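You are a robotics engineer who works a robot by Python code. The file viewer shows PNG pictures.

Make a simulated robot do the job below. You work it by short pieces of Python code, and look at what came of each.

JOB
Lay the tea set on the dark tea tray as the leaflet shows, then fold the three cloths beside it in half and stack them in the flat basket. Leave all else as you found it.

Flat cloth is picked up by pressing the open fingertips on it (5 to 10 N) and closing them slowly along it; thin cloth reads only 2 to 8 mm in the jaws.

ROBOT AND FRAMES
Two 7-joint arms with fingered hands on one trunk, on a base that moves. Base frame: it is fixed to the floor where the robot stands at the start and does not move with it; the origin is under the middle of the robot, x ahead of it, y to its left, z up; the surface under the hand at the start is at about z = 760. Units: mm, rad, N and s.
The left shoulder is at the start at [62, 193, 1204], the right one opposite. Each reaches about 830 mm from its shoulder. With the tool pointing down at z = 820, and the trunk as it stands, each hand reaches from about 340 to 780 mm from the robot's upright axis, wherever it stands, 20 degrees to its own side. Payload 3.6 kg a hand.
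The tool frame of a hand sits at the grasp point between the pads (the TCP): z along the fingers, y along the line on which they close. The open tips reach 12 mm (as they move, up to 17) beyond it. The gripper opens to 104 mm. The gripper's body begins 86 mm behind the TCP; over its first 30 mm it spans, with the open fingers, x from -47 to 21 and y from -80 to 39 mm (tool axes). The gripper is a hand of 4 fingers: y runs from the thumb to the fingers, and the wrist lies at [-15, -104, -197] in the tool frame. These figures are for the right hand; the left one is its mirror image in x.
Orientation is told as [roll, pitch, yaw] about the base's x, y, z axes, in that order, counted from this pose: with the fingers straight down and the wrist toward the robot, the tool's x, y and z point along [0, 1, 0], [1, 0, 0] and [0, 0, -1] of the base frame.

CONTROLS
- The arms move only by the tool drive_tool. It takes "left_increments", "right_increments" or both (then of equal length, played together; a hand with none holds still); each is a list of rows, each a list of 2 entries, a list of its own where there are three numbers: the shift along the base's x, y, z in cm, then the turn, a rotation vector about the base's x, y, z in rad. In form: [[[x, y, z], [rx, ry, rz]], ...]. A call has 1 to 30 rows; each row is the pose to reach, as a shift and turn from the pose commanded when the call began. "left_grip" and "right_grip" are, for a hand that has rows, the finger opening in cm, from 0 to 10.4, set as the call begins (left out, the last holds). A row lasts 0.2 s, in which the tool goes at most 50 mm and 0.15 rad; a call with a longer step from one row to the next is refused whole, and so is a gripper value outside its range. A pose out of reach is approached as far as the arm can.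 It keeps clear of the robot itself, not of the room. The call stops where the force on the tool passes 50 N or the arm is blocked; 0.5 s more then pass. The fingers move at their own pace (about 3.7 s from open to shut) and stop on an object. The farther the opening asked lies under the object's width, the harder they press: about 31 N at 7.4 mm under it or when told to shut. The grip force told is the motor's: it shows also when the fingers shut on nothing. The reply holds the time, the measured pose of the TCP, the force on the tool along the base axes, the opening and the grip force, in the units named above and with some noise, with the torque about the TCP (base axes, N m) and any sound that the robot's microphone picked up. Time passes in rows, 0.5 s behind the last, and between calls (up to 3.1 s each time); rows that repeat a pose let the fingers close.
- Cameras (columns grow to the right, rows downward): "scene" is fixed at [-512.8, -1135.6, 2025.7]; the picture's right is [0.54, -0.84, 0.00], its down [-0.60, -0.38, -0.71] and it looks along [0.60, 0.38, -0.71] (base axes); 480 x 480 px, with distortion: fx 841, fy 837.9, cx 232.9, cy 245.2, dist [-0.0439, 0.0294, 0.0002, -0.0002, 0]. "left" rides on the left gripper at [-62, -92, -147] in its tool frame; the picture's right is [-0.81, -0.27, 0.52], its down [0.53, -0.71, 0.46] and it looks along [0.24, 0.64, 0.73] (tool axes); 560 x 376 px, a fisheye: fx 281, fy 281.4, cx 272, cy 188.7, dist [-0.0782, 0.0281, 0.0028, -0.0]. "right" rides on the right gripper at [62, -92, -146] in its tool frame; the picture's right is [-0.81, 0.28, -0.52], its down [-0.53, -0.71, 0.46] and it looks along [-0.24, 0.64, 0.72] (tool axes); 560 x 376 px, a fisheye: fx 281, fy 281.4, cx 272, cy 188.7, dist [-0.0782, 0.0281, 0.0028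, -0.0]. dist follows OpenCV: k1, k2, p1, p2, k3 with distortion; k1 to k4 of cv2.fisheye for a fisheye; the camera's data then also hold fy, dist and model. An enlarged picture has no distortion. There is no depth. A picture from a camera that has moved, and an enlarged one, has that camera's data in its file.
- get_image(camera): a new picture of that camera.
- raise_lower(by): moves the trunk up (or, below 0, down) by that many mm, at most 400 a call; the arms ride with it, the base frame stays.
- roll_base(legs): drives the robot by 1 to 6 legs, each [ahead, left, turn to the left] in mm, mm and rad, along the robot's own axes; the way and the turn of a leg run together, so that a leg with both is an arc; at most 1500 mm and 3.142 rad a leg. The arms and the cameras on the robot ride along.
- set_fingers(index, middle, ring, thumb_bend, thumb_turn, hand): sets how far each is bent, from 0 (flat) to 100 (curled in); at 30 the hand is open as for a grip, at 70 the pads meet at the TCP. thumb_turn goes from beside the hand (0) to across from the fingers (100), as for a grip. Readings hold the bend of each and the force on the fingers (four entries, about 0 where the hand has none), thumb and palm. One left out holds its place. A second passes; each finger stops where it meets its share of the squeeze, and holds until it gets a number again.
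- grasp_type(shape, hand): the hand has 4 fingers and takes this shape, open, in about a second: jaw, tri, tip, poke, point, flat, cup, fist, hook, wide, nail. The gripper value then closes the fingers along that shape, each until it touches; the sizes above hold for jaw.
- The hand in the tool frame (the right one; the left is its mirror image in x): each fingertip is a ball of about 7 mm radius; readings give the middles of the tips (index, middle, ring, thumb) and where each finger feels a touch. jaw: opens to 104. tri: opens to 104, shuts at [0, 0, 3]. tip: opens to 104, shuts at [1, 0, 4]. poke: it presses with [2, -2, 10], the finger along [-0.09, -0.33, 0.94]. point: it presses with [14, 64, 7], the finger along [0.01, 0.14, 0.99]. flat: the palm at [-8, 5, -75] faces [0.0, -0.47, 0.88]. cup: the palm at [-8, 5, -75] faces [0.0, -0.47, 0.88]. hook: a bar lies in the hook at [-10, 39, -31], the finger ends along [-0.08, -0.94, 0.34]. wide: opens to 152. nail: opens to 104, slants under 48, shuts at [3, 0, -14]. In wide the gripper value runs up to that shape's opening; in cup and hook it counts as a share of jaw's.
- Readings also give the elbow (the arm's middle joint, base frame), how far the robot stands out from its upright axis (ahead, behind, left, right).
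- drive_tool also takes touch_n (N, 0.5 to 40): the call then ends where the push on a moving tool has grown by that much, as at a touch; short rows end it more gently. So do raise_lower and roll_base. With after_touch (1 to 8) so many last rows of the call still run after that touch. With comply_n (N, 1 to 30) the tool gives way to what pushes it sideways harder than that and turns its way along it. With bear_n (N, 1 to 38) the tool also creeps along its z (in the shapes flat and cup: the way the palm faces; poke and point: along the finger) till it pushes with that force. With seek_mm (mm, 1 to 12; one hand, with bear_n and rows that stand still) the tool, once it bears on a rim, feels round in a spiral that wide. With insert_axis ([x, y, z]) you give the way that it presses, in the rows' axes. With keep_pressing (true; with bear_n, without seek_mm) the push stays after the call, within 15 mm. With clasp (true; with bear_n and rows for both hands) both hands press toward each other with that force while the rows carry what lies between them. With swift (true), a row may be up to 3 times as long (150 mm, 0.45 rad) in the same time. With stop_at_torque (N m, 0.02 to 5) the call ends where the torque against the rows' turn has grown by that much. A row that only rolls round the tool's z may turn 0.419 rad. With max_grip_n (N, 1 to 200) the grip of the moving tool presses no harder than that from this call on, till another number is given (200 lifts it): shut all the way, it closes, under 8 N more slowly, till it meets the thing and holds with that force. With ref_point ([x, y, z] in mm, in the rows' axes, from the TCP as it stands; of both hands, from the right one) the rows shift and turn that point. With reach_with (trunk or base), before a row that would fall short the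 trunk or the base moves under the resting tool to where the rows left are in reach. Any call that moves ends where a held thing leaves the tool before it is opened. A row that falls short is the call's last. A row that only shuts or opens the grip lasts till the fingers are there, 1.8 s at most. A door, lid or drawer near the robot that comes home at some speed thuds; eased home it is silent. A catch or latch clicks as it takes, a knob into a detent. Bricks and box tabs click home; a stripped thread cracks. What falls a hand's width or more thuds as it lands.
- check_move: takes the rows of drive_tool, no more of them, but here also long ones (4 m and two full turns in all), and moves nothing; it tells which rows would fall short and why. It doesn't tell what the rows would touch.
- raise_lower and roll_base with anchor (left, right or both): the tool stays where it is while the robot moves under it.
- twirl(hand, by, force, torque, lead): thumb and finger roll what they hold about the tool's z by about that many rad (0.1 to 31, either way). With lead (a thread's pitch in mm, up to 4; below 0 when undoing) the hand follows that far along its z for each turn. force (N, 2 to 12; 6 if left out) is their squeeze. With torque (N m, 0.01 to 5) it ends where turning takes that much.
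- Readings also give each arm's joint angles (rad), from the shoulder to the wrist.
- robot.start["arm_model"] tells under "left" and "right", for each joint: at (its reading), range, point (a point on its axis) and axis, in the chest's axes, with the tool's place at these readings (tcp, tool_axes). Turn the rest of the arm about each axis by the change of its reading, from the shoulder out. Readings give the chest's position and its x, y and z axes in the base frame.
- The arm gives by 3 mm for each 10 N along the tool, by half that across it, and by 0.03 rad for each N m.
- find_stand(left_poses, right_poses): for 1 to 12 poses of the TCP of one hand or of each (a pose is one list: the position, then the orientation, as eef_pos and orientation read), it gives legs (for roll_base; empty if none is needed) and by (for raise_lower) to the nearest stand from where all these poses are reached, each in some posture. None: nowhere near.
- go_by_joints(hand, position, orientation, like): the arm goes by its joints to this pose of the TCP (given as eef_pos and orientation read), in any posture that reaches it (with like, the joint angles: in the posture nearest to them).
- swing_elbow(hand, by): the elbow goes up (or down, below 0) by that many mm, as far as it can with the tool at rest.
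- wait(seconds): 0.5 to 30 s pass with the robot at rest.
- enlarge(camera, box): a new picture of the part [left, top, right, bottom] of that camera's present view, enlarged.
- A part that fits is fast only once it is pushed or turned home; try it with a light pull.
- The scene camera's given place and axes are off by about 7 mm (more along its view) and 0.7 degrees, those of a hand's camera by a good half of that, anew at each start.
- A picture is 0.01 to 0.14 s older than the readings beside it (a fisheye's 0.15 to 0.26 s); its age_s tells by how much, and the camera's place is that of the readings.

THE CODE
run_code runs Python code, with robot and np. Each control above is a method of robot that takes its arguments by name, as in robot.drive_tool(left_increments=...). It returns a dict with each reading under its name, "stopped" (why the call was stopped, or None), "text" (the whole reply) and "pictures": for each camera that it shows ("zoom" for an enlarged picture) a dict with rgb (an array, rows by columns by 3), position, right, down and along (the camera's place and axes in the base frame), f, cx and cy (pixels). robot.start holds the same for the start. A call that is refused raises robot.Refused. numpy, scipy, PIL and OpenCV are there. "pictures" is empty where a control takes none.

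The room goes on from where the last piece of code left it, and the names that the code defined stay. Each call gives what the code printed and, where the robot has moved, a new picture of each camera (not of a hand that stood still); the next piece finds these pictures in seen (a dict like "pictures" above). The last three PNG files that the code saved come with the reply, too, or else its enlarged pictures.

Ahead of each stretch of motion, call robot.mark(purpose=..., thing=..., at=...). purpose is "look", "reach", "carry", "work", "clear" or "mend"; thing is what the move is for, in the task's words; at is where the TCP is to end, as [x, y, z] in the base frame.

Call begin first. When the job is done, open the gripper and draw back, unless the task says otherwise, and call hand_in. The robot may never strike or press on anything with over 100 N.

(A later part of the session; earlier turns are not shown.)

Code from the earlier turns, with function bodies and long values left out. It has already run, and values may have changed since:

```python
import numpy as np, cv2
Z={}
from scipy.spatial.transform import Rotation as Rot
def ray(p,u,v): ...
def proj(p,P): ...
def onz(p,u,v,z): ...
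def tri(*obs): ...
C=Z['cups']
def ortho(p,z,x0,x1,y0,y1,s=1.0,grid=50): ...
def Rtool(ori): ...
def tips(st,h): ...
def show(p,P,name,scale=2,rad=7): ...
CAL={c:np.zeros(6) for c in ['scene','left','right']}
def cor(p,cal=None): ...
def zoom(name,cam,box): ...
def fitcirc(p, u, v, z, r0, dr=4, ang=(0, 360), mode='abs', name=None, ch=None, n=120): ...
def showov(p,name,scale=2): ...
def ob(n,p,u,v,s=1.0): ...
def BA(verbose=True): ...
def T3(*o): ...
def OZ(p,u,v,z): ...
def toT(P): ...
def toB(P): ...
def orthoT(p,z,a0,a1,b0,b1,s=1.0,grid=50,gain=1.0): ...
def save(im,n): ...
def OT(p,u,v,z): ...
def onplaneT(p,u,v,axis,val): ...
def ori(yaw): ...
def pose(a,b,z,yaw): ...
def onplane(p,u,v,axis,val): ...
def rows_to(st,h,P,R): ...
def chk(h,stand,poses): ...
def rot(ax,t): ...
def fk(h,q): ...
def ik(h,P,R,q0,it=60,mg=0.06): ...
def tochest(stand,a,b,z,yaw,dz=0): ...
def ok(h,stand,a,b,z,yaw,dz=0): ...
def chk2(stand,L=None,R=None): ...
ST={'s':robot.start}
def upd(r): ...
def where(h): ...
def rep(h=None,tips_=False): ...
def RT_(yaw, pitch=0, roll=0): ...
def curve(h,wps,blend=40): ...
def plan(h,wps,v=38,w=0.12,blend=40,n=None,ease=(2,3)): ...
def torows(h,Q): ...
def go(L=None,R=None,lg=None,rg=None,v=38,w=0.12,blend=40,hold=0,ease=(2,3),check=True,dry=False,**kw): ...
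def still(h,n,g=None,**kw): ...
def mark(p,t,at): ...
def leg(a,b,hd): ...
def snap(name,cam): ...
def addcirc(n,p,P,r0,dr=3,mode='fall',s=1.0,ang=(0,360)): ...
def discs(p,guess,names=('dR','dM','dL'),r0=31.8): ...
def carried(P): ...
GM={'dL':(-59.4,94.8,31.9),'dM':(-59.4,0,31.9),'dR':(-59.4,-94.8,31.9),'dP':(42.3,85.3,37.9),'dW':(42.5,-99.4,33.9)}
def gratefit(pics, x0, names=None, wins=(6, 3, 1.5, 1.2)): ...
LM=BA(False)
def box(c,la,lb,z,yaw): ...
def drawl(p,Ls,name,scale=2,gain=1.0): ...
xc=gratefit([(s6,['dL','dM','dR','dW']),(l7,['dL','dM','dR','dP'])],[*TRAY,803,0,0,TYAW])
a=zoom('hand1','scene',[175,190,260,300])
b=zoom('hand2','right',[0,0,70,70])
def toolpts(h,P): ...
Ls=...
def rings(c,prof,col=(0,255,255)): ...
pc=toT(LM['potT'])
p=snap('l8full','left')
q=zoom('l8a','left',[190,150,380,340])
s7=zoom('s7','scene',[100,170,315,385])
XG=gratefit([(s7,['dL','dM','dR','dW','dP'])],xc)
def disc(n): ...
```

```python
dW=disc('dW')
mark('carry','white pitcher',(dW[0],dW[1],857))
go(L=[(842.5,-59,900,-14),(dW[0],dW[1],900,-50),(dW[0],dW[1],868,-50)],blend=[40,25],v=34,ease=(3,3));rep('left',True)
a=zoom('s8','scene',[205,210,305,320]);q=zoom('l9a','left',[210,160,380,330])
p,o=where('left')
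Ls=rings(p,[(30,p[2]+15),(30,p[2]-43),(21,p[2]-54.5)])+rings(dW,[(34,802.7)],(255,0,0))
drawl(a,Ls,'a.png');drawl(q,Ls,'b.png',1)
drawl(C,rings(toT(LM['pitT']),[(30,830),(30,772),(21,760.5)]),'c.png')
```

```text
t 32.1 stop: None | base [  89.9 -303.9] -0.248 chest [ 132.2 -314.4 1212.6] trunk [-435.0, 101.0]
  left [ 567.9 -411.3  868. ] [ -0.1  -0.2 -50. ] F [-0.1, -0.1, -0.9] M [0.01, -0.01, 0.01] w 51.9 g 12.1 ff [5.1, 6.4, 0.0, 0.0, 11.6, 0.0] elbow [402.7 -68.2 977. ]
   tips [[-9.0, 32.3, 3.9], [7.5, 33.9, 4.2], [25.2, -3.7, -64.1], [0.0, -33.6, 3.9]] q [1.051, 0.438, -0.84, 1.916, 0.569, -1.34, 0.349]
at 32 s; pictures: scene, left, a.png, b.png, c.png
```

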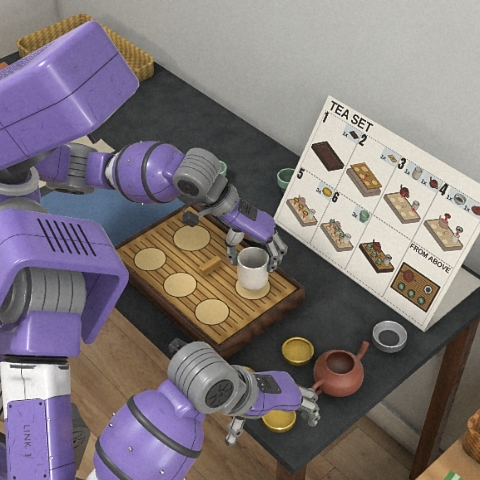

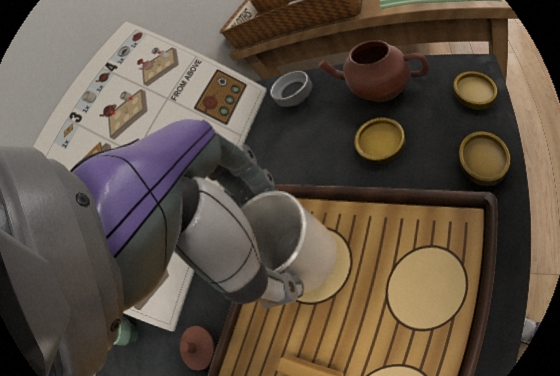

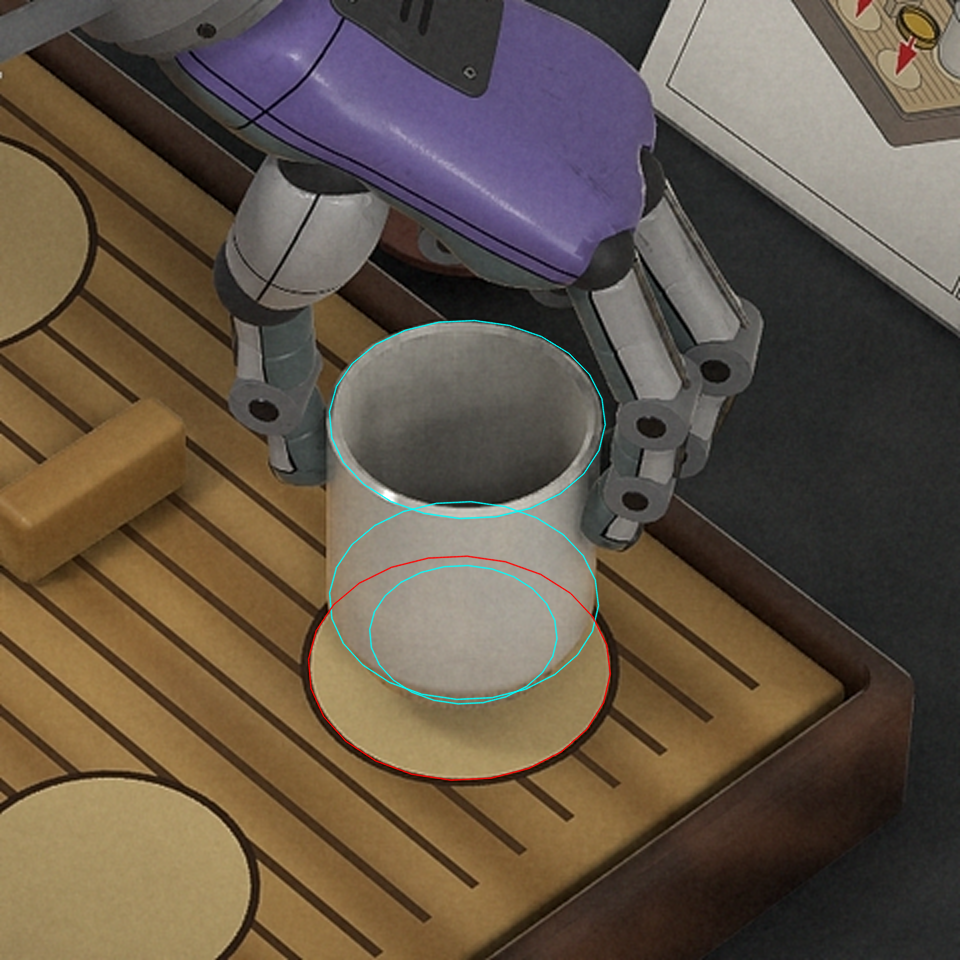

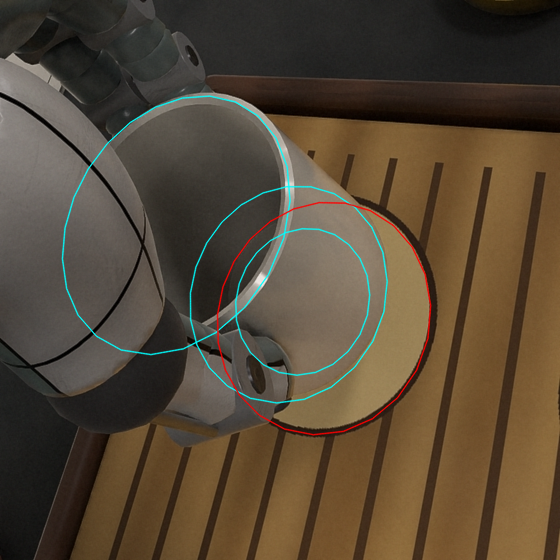

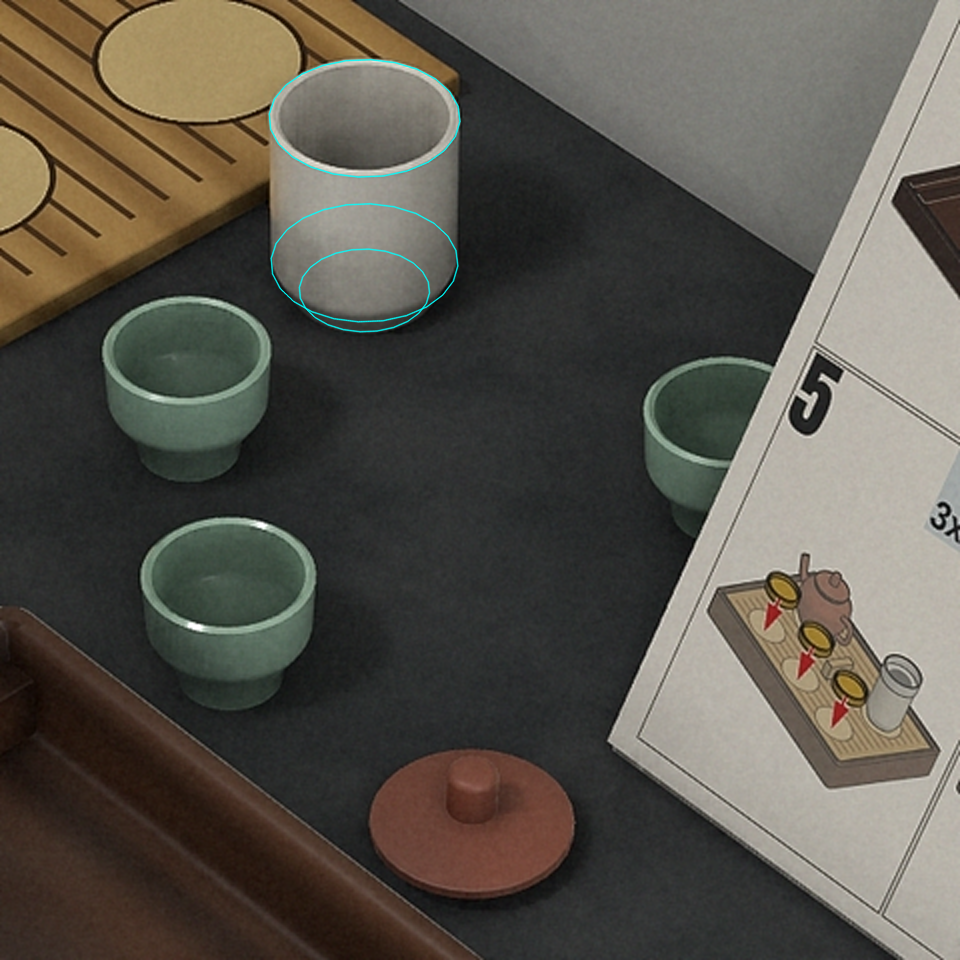

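```python
q=zoom('l9b','left',[260,30,520,200]);q2=zoom('l9c','left',[265,20,435,125]);q3=zoom('l9d','left',[150,310,240,376])
for n,r0,pp,md in(('sau1',30,q,'fall'),('sau2',30,q,'fall'),('sau3',30,q,'fall'),('potT',27.5,q2,'fall'),('strT',31,q2,'bright')): addcirc(n,pp,LM[n],r0,dr=3,mode=md,s=0.8)
addcirc('lid',q3,LM['lid'],30,s=1.5)
LM=BA(False);print({c:(CAL[c][:3].round(1),np.degrees(CAL[c][3:]).round(2)) for c in CAL})
for n in ['sau1','sau2','sau3','potT','strT','cupA','cupB','cupC','lid','knob','ledgeFL','ledgeFR','blueFL']: print(n,toT(LM[n]))
pc=toT(LM['potT']);sc_=toT(LM['strT'])
drawl(q2,rings(pc,[(27.5,pc[2]),(44,802),(44,782),(28,761)])+rings(sc_,[(31,sc_[2]),(31,sc_[2]-16),(20,761)]),'a.png')
p,o=where('left')
go(L=[(dW[0],dW[1],853,-50)],v=4,ease=(1,1),touch_n=2);rep('left')
```

```text
sau1 c [ 367.  -692.5] z 773.6920316409687 r 29.8 res 0.20 px [151.  379.3]
sau2 c [ 253.4 -640.6] z 773.5228576644281 r 29.9 res 0.12 px [347.  390.9]
sau3 c [ 225.6 -736.1] z 774.4625520425002 r 29.8 res 0.15 px [344.8 278.6]
potT c [ 347.2 -786.2] z 824.8712359924364 r 27.8 res 0.21 px [286.  261.1]
strT c [ 480.9 -823.7] z 790.5649964217923 r 30.7 res 0.16 px [ 60.8 377.5]
lid c [ 594.  -453.8] z 771.5940006082047 r 29.8 res 0.09 px [318.7 267.1]
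{'scene': (array([-3. , -3.7,  6.5]), array([-0.15, -0.76, -0.34])), 'left': (array([-2.1, -1.2, -5.2]), array([ 0.2 , -0.04, -0.09])), 'right': (array([ 1.6, -0.9, -1.2]), array([-0.06, -0.04, -0.43]))}
sau1 [ 541.3 -566.7  773.6]
sau2 [ 417.4 -547.8  773.2]
sau3 [ 416.5 -648.5  773.5]
potT [ 548.  -663.3  824.6]
strT [ 687.2 -662.9  790.4]
cupA [747.8 -83.5 801.9]
cupB [ 689.7 -170.7  801.7]
cupC [ 852.8 -214.6  802.5]
lid [ 695.8 -273.6  770.9]
knob [ 695.2 -272.9  791. ]
ledgeFL [ 624.4 -159.7  790.1]
ledgeFR [ 631.1 -465.8  790.3]
blueFL [640.9 134.5 763.1]
t 33.9 stop: stopped in row 5 (left hand): the force on the tool changed by as much as was asked; the commanded pose now lies on the row's line, as far along as the tool got | base [  89.9 -303.9] -0.248 chest [ 132.1 -314.3 1212.6] trunk [-435.0, 101.0]
  left [ 567.  -411.1  854.7] [ -0.1  -0.2 -50. ] F [0.1, 0.1, 0.2] M [-0.03, 0.03, -0.02] w 51.9 g 12.0 ff [5.2, 6.5, 0.1, 0.0, 11.7, 0.0] elbow [398.  -66.4 973. ]
at 34 s; pictures: scene, left, a.png
```

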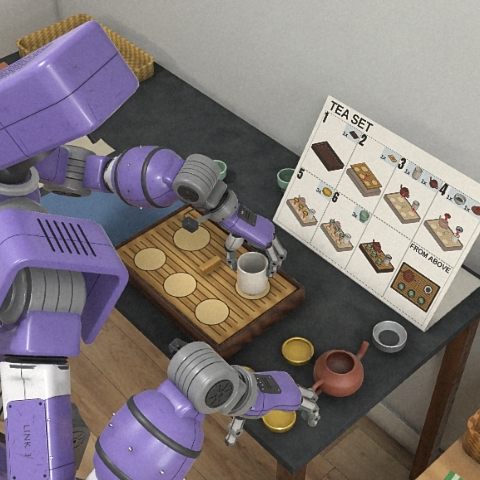

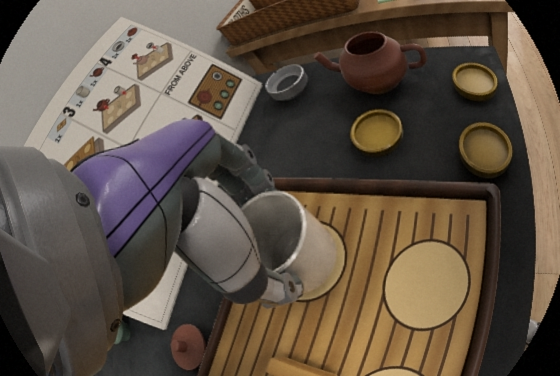

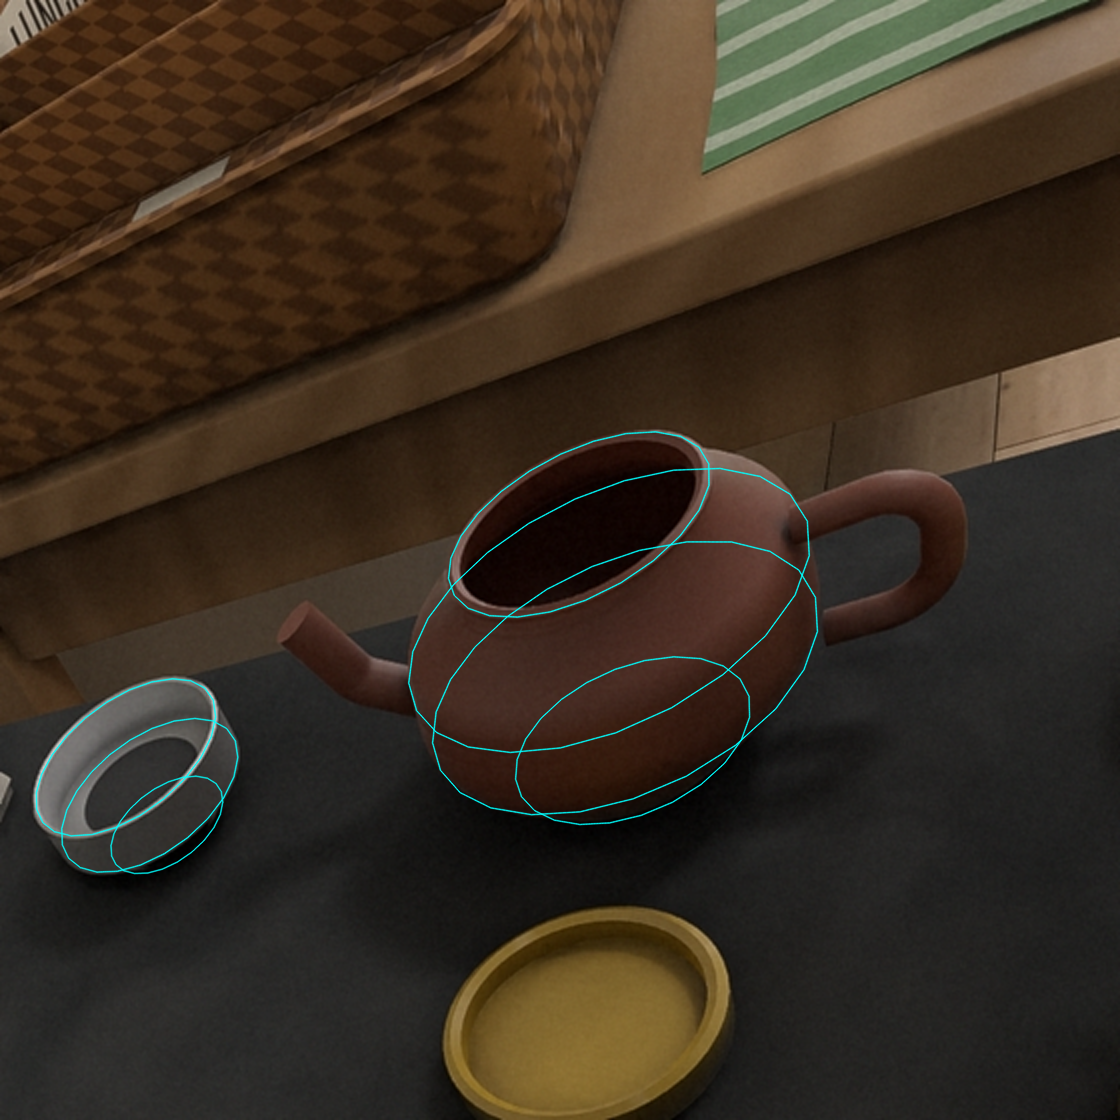

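```python
q=Z['l7'];src=np.float32([[257,168],[456,302],[381,441],[187,304]]);dst=np.float32([[20,20],[722,20],[722,482],[20,482]])
im=cv2.warpPerspective(np.ascontiguousarray(q['rgb']),cv2.getPerspectiveTransform(src,dst),(742,502),flags=cv2.INTER_CUBIC);save(np.clip(im*1.4,0,255).astype(np.uint8),'a.png')
sp=toT(T3((Z['pot'],283,151),(Z['R3'],380,237),(Z['l9c'],147,311))[0]);hd=toT(T3((Z['pot'],70,352),(Z['R3'],345,448),(Z['l9c'],472,252))[0])
print(sp,hd,np.degrees(np.arctan2(sp[1]-hd[1],sp[0]-hd[0])))
def go2(L=None,R=None,pre=(0,0),lg=None,rg=None,v=38,w=0.12,blend=(40,40),ease=(2,3),dry=False,hold=0,**kw):
    # like go, but each hand may first wait pre rows (while its fingers open)
    P={h:(x,pr,bl) for h,x,pr,bl in(('left',L,pre[0],blend[0]),('right',R,pre[1],blend[1])) if x}
    n=max(len(plan(h,x,v,w,bl,None,ease))+pr for h,(x,pr,bl) in P.items());a={}
    for h,(x,pr,bl) in P.items():
        rows=torows(h,plan(h,x,v,w,bl,n-pr,ease));a[h+'_increments']=[[[0,0,0],[0,0,0]]]*pr+rows+[rows[-1]]*hold
    if n+hold>30: raise Exception('too many rows %d'%n)
    t=robot.check_move(**a)['text'].split('\n')
    if dry: print(n,'rows',[l[:400] for l in t if 'fingertips' not in l]);return
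    if 'every row is in reach' not in t[0]: raise Exception(str(t))
    if lg is not None:a['left_grip']=lg/10
    if rg is not None:a['right_grip']=rg/10
    return upd(robot.drive_tool(**a,**kw))
go2(L=[(567,-411,915,-50),(695,-273,895,-50),(695,-273,825,-50)],R=[(548,-663,900,-52),(548,-663,850,-52)],pre=(4,0),blend=([25,40],40),dry=True)
```

```text
[ 617.7 -662.1  819.6] [ 480.  -667.4  801.9] 2.2041961475278335
14 rows ['every row is in reach']
at 34 s; pictures: scene, a.png
```

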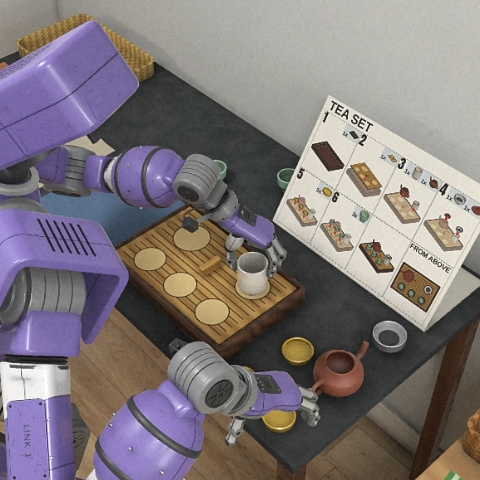

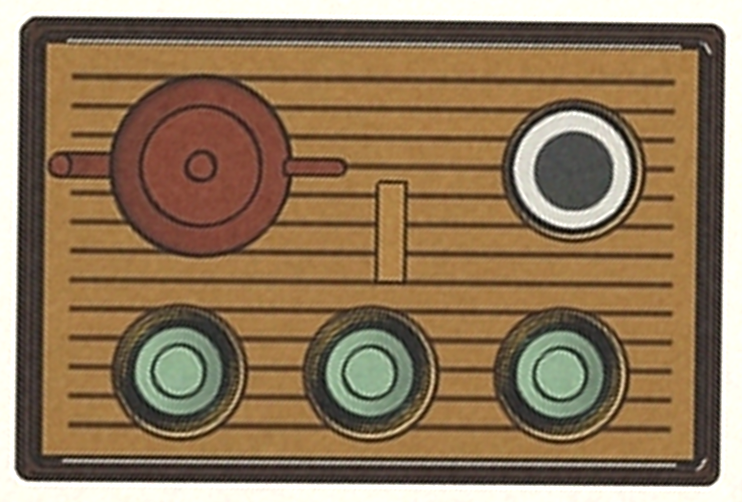

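```python
mark('reach','teapot (right hand) and its lid (left hand)',(548,-663,795))
go2(L=[(567,-411,915,-50),(695,-273,895,-50),(695,-273,825,-50)],R=[(548,-663,900,-52),(548,-663,850,-52)],pre=(4,0),blend=([25,40],40),lg=74,v=34);rep(None,True)
a=zoom('r4a','right',[190,150,400,350]);b=zoom('l10a','left',[220,170,400,340])
pc=toT(LM['potT']);lc=toT(LM['lid'])
drawl(a,rings(pc,[(27.5,pc[2]),(44,802),(44,782)]),'a.png');drawl(b,rings(lc,[(30,lc[2]),(6.5,790)]),'b.png')
```

```text
t 37.3 stop: None | base [  89.9 -303.9] -0.248 chest [ 132.1 -314.3 1212.7] trunk [-435.0, 101.0]
  left [ 694.4 -273.1  825. ] [  0.2   0.4 -50. ] F [-0.2, 0.3, 0.3] M [-0.03, -0.03, 0.01] w 73.1 g 0.0 ff [0.0, 0.0, 0.1, 0.0, 0.0, 0.1] elbow [ 407.1  -14.  1004. ]
   tips [[-9.6, 43.4, 3.0], [7.6, 44.9, 4.2], [25.2, -7.4, -56.5], [0.4, -44.5, 3.0]] q [1.065, 0.616, -0.646, 1.489, 0.93, -1.077, -0.185]
  right [ 548.4 -663.   850. ] [ -0.1  -0.1 -51.9] F [0.0, 0.2, 0.1] M [-0.03, 0.0, -0.01] w 103.8 g 0.0 ff [0.1, 0.0, 0.1, 0.1, 0.0, 0.0] elbow [ 209.2 -678.7  966. ]
   tips [[5.8, 57.8, 3.3], [-10.6, 59.6, 3.8], [-27.7, 59.5, 0.4], [-0.2, -59.0, 2.2]] q [0.894, 0.522, -0.539, 1.841, 0.082, -1.703, 1.143]
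at 37 s; pictures: scene, right, left, a.png, b.png
```

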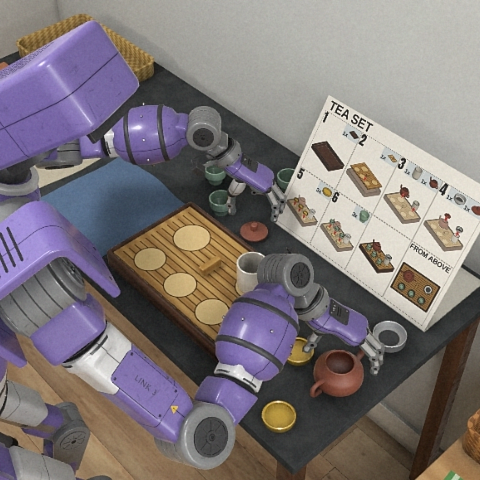

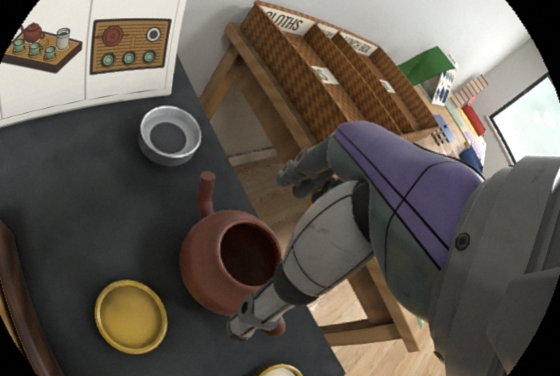

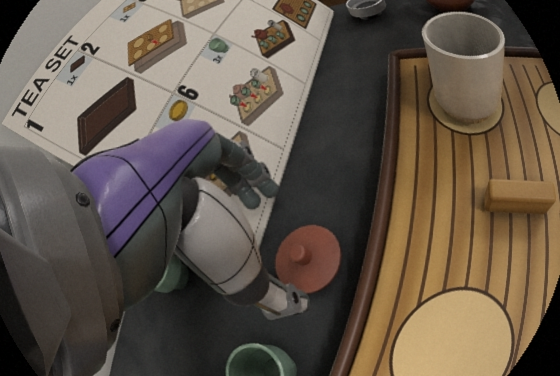

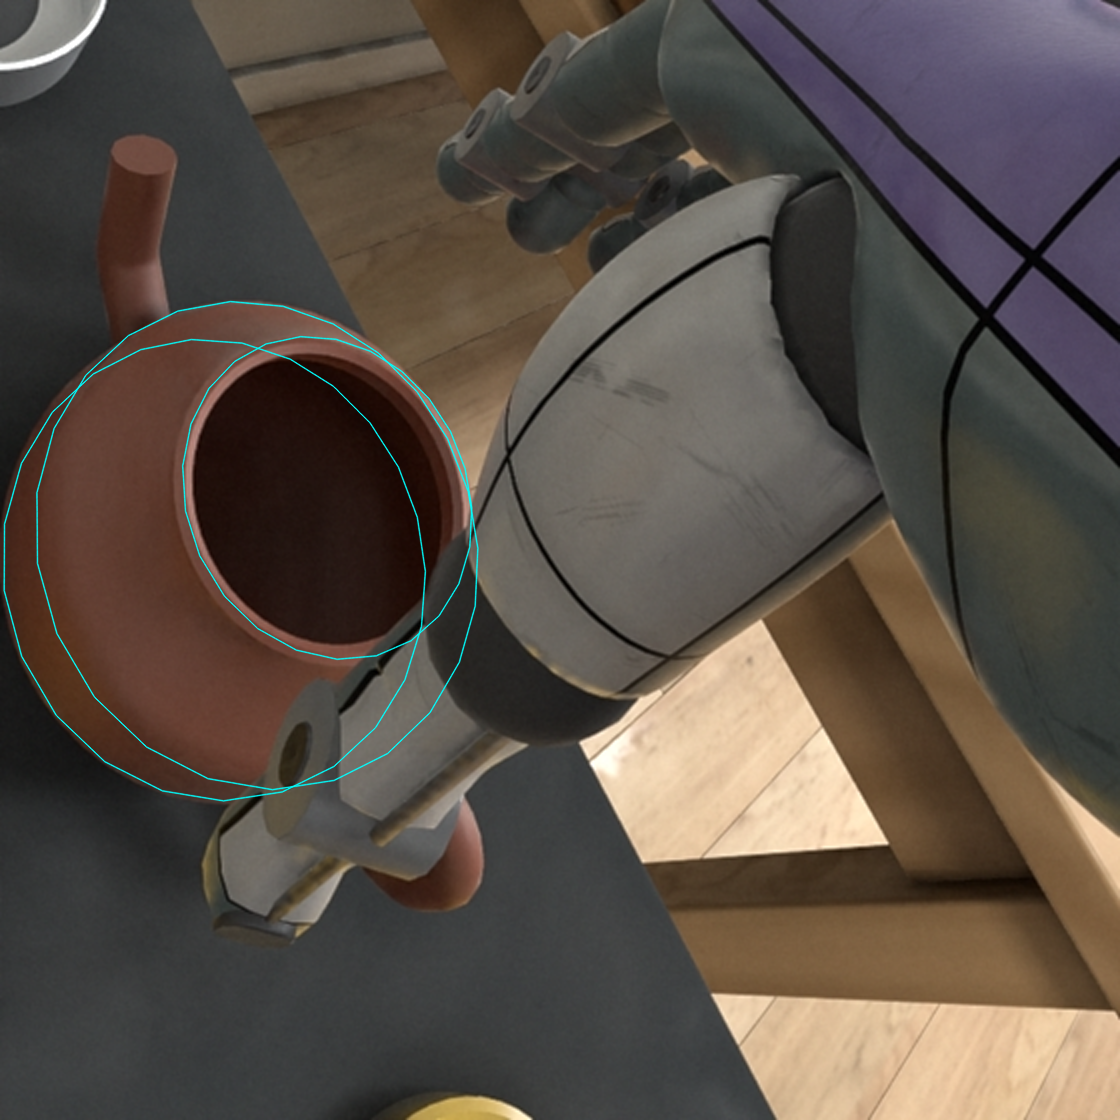

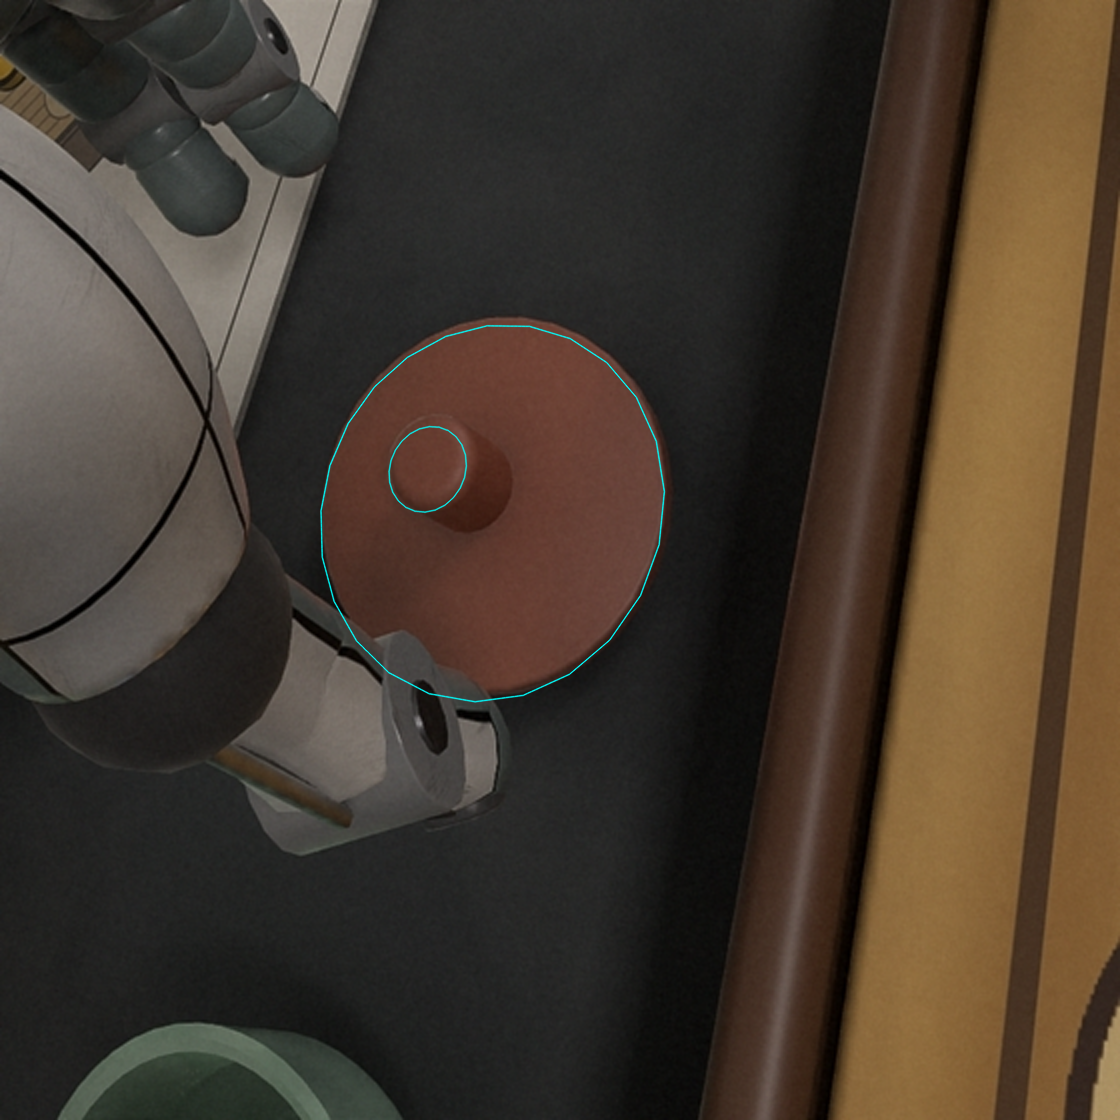

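```python
p=snap('r4full','right')
addcirc('sau1',p,LM['sau1'],30,s=0.4);addcirc('strT',p,LM['strT'],31,mode='bright',s=0.4)
print(addcirc('lid',Z['l10a'],LM['lid'],30,s=1))
print('knob base',[OT(Z['l10a'],234,242,z) for z in(774,777,780)])
go2(L=[(695.5,-274.3,790,-50)],R=[(550,-660.7,795,-52)],lg=34,v=12,ease=(1,2));rep(None)
upd(robot.drive_tool(left_increments=[[[0,0,0],[0,0,0]]],right_increments=[[[0,0,0],[0,0,0]]],left_grip=0,right_grip=0,max_grip_n=14));rep(None,True)
```

```text
sau1 c [ 367.4 -691.9] z 773.643720172652 r 29.8 res 0.18 px [130.6 316.7]
strT c [ 481.5 -822.7] z 790.3980630262778 r 30.2 res 0.25 px [171.2 129.7]
lid c [ 595.1 -453.6] z 770.9132699462697 r 29.9 res 0.08 px [240.9 246. ]
(array([ 695.9, -275. ,  770.9]), np.float64(29.891911492563832))
knob base [array([ 697. , -275.2,  774. ]), array([ 695.3, -274.7,  777. ]), array([ 693.7, -274.2,  780. ])]
t 38.9 stop: None | base [  89.9 -303.9] -0.248 chest [ 132.  -314.3 1212.9] trunk [-435.0, 101.0]
  left [ 695.6 -274.3  789.8] [ -0.2  -0.1 -50. ] F [-0.4, -0.1, 0.2] M [0.03, -0.05, 0.03] w 35.4 g 0.2 ff [0.0, 0.0, 0.0, 0.0, 0.1, 0.0] elbow [401.  -21.9 994. ]
  right [ 549.2 -660.8  795.1] [ -0.1  -0.1 -51.9] F [-0.1, 0.2, 0.0] M [-0.04, -0.02, 0.0] w 103.8 g 0.1 ff [0.0, 0.0, 0.0, 0.0, 0.0, 0.0] elbow [ 198.5 -670.3  955. ]
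t 41.2 stop: None | base [  89.9 -303.9] -0.248 chest [ 132.  -314.4 1212.9] trunk [-435.0, 101.0]
  left [ 695.8 -274.2  790.2] [ -0.2  -0.1 -50. ] F [0.2, 0.4, 0.4] M [-0.04, -0.04, 0.02] w 7.8 g 11.0 ff [3.7, 5.5, 0.0, 0.0, 8.0, 0.0] elbow [401.  -21.9 994. ]
   tips [[-9.0, 7.1, 3.7], [9.5, 8.2, 3.7], [24.9, -7.0, -60.9], [-0.3, -13.3, 2.3]] q [1.031, 0.583, -0.653, 1.4, 0.932, -0.988, -0.246]
  right [ 549.7 -660.9  795.3] [ -0.1   0.  -52.3] F [-0.1, 0.2, 0.1] M [0.03, 0.01, 0.01] w 81.2 g 14.2 ff [7.9, 4.5, 0.3, 0.1, 12.8, 0.0] elbow [ 199.2 -669.1  955. ]
   tips [[5.2, 48.4, 3.6], [-10.8, 49.4, 4.1], [-27.8, 43.9, 0.2], [-0.5, -47.9, 3.0]] q [0.84, 0.497, -0.583, 1.723, 0.028, -1.56, 1.201]
at 41 s; pictures: scene, right, left
```

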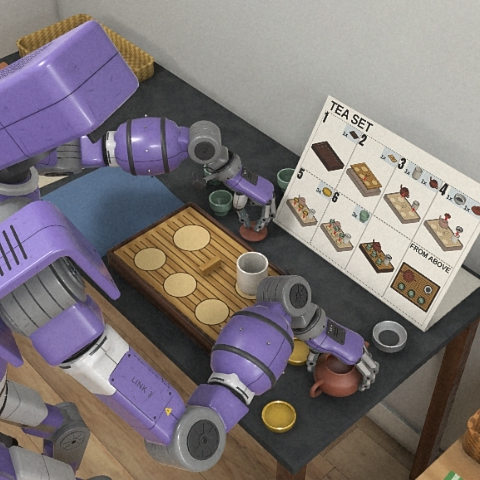

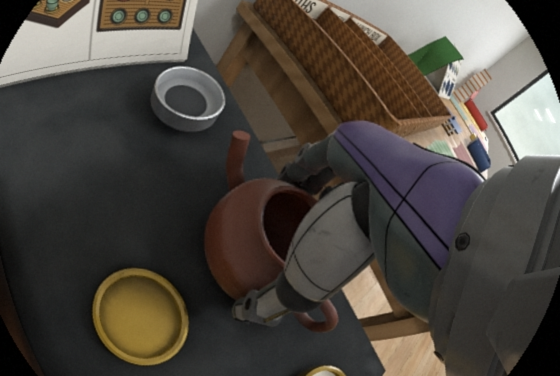

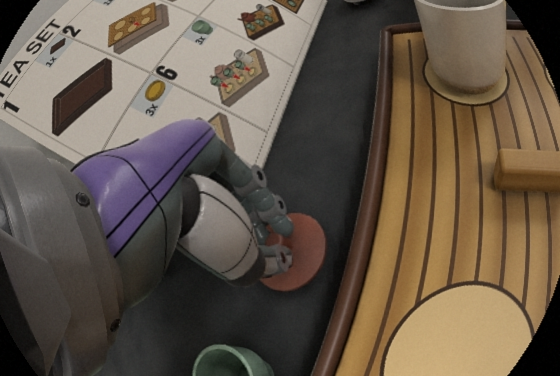

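```python
dP=disc('dP');yw=-52.3+89.0
xh=np.array([-np.sin(np.radians(yw)),np.cos(np.radians(yw))]);tp=dP[:2]+2.5*xh
mark('carry','teapot',(tp[0],tp[1],835))
go2(L=[(695.8,-274,880,-50),(660,-20,905,-45)],R=[(549.7,-661,932,-45),(tp[0],tp[1],932,yw),(tp[0],tp[1],848,yw)],blend=(45,[70,50]),v=34,w=0.11,ease=(3,3));rep(None,True)
a=zoom('r5a','right',[170,110,400,360]);b=zoom('l11a','left',[220,130,560,376]);s=zoom('s9','scene',[140,185,250,295])
Ls=rings(dP,[(27.5,877.5),(44.5,855),(44.5,835)])+rings(dP,[(38,802.7)],(255,0,0))+[(toB([[dP[0]+1.4,dP[1]-70,855],[dP[0]-1.4,dP[1]+70,872.5]]),(0,255,0))]
drawl(a,Ls,'a.png',1);drawl(b,Ls,'b.png');drawl(s,Ls,'c.png',1)
```

```text
t 44.5 stop: stopped in row 14 (left hand): the held thing left the tool; the commanded pose is now the measured one | base [  89.9 -303.9] -0.248 chest [ 132.3 -314.8 1212.5] trunk [-435.0, 101.0]
  left [ 675.6 -129.6  894. ] [  0.2   0.  -47.3] F [-0.1, -0.1, -0.1] M [0.01, -0.02, 0.0] w 0.0 g 3.0 ff [0.0, 0.0, 0.0, 0.0, 0.0, 0.0] elbow [ 360.7   91.4 1058. ]
   tips [[-9.2, 2.7, 2.6], [8.1, 1.5, 2.0], [25.1, -3.9, -65.2], [-1.3, -2.5, -0.1]] q [0.909, 1.005, -0.426, 1.688, 1.25, -1.107, -0.278]
  right [ 558.1 -362.1  932.1] [ 0.1  0.2 10.8] F [0.1, -0.4, -1.3] M [0.03, 0.04, 0.02] w 81.2 g 13.8 ff [7.8, 4.6, 0.3, 0.0, 12.5, 0.0] elbow [ 309.4 -599.5  988. ]
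   tips [[5.2, 48.4, 3.6], [-10.8, 49.4, 4.1], [-27.8, 43.9, 0.2], [-0.5, -47.9, 3.0]] q [1.18, 0.204, -0.925, 1.974, 0.393, -1.674, 0.674]
at 45 s; pictures: scene, right, left, a.png, b.png, c.png
```

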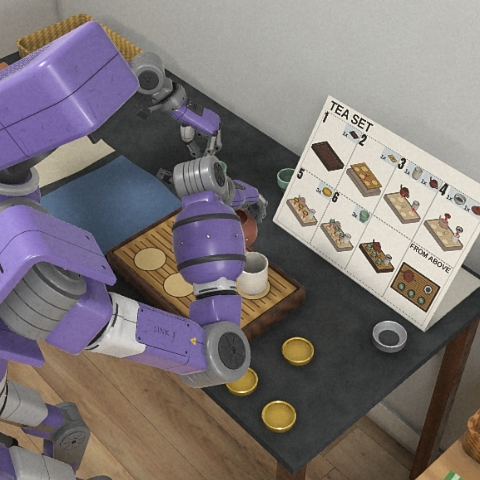

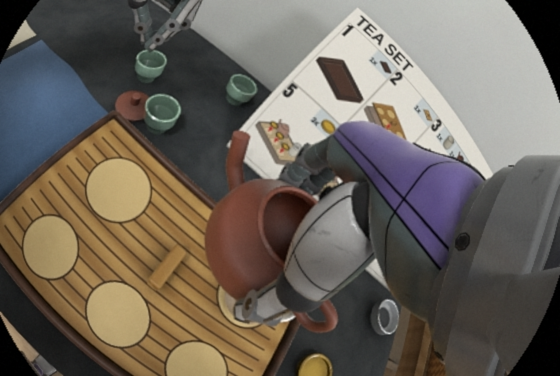

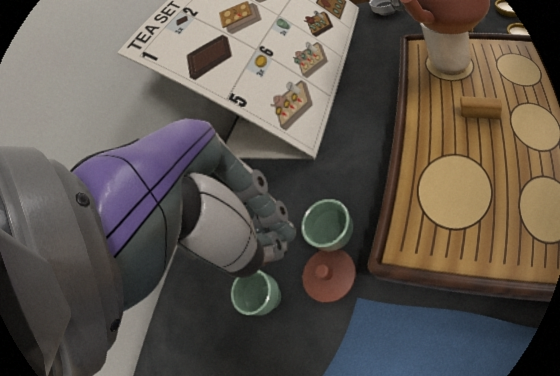

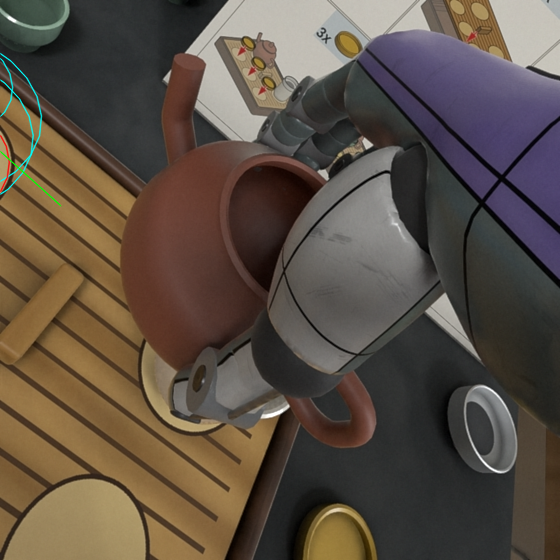

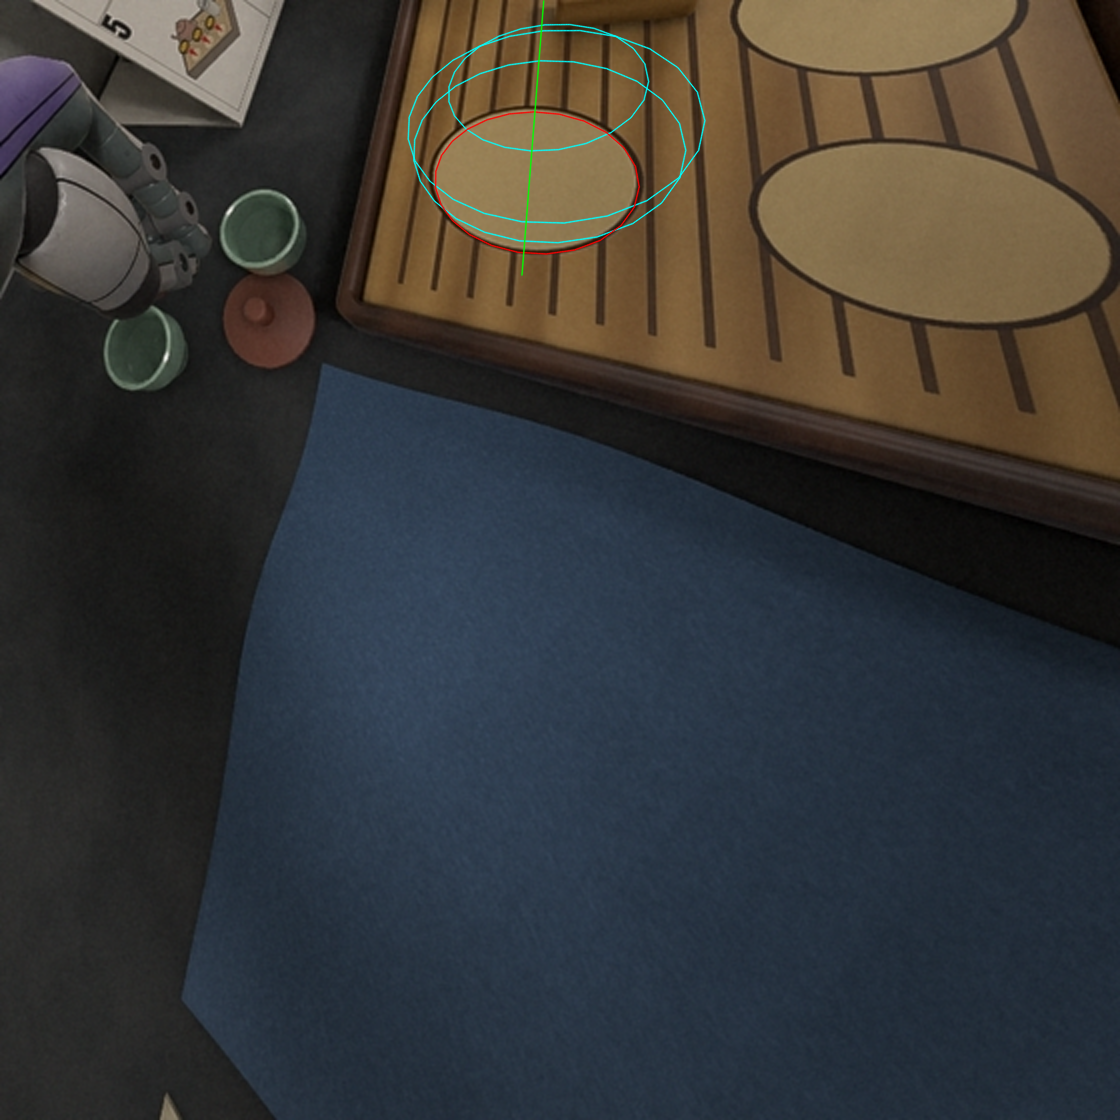

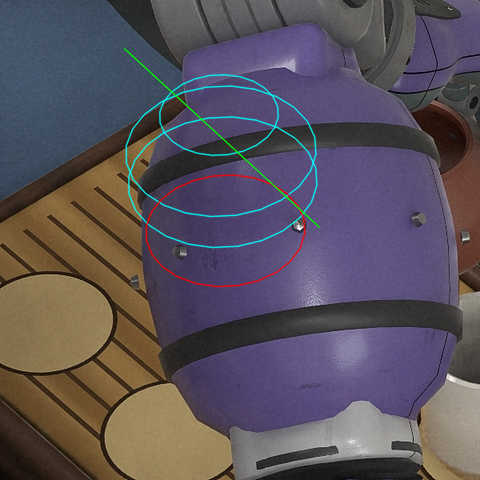

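```python
print(ST['s']['text'])
a=zoom('l11b','left',[220,185,380,330]);b=zoom('r5b','right',[100,30,200,150])
for p in(a,b):
    for n in('cupA','cupB'):
        u,v=proj(cor(p),LM[n])[0];uv,c,r=fitcirc(p,u,v,LM[n][2],26,5,mode='fall',name=n);print(toT([*c,0]),toT(LM[n]))
u,v=proj(cor(a),onz(cor(Z['l11a']),134,160,771))[0]
uv,c,r=fitcirc(a,u,v,771,30,5,mode='fall',name='lid');print(toT([*c,771]))
showov(a,'a.png');showov(b,'b.png')
```

```text
time_s: 44.5
left_eef_pos: [615.0, -308.2, 894.0]
left_orientation: [0.004, 0.0, -1.101]
left_wrist_force: [-0.1, -0.1, -0.1]
left_torque: [0.01, -0.02, 0.0]
left_gripper_width: 0.0
left_gripper_force: 3.0
left_shape: tri
left_bend: [71.0, 72.0, 100.0, 69.0, 100.0]
left_finger forces: [0.0, 0.0, 0.0, 0.0, 0.0, 0.0]
left_fingertips: [[-9.2, 2.7, 2.6], [8.1, 1.5, 2.0], [25.1, -3.9, -65.2], [-1.3, -2.5, -0.1]]
left_joint angles: [0.909, 1.005, -0.426, 1.688, 1.25, -1.107, -0.278]
left_elbow: [372.0, -10.0, 1058.0]
right_eef_pos: [438.8, -500.0, 932.1]
right_orientation: [0.002, 0.004, -0.087]
right_wrist_force: [0.1, -0.4, -1.3]
right_torque: [0.03, 0.04, 0.02]
right_gripper_width: 81.2
right_gripper_force: 13.8
right_shape: jaw
right_bend: [38.0, 38.0, 42.0, 40.0, 99.0]
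right_finger forces: [7.8, 4.6, 0.3, 0.0, 12.5, 0.0]
right_fingertips: [[5.2, 48.4, 3.6], [-10.8, 49.4, 4.1], [-27.8, 43.9, 0.2], [-0.5, -47.9, 3.0]]
right_touch: [[5.3, 45.3, 5.6], [-10.1, 45.2, 5.0], -, [-0.5, -43.3, 4.6]]
right_joint angles: [1.18, 0.204, -0.925, 1.974, 0.393, -1.674, 0.674]
right_elbow: [135.0, -661.0, 988.0]
left joints allow a turn about the tool's z of: [2.618, -1.745]
right joints allow a turn about the tool's z of: [0.524, -3.491]
trunk travel left (down, up): [-435.0, 101.0]
robot x, y, heading: [4.0, -316.9, -0.523]
stands out: [580.0, 260.0, 520.0, 300.0]
chest position: [41.8, -338.9, 1212.5]
chest axes: [[0.786, -0.4517, -0.422], [0.4984, 0.8669, 0.0003], [0.3658, -0.2106, 0.9066]]
stopped in row 14 (left hand): the held thing left the tool; the commanded pose is now the measured one
cupA c [ 697.7 -284.9] z 801.923833743463 r 26.0 res 0.08 px [105.4 357.8]
[748.9 -84.7   0. ] [747.8 -83.5 801.9]
cupB c [ 617.6 -358.4] z 801.7445114453739 r 26.1 res 0.01 px [334.1 136.4]
[ 691.7 -177.2    0. ] [ 689.7 -170.7  801.7]
cupA c [ 700.  -283.4] z 801.923833743463 r 26.3 res 0.13 px [324.8 209.6]
[750.7 -82.6   0. ] [747.8 -83.5 801.9]
cupB c [ 619.1 -357.2] z 801.7445114453739 r 26.1 res 0.08 px [396.9 408.6]
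[ 692.8 -175.6    0. ] [ 689.7 -170.7  801.7]
lid c [ 622.4 -310.6] z 771 r 30.0 res 0.13 px [350.5 303.8]
[ 683.4 -129.9  771. ]
at 45 s; pictures: a.png, b.png
```

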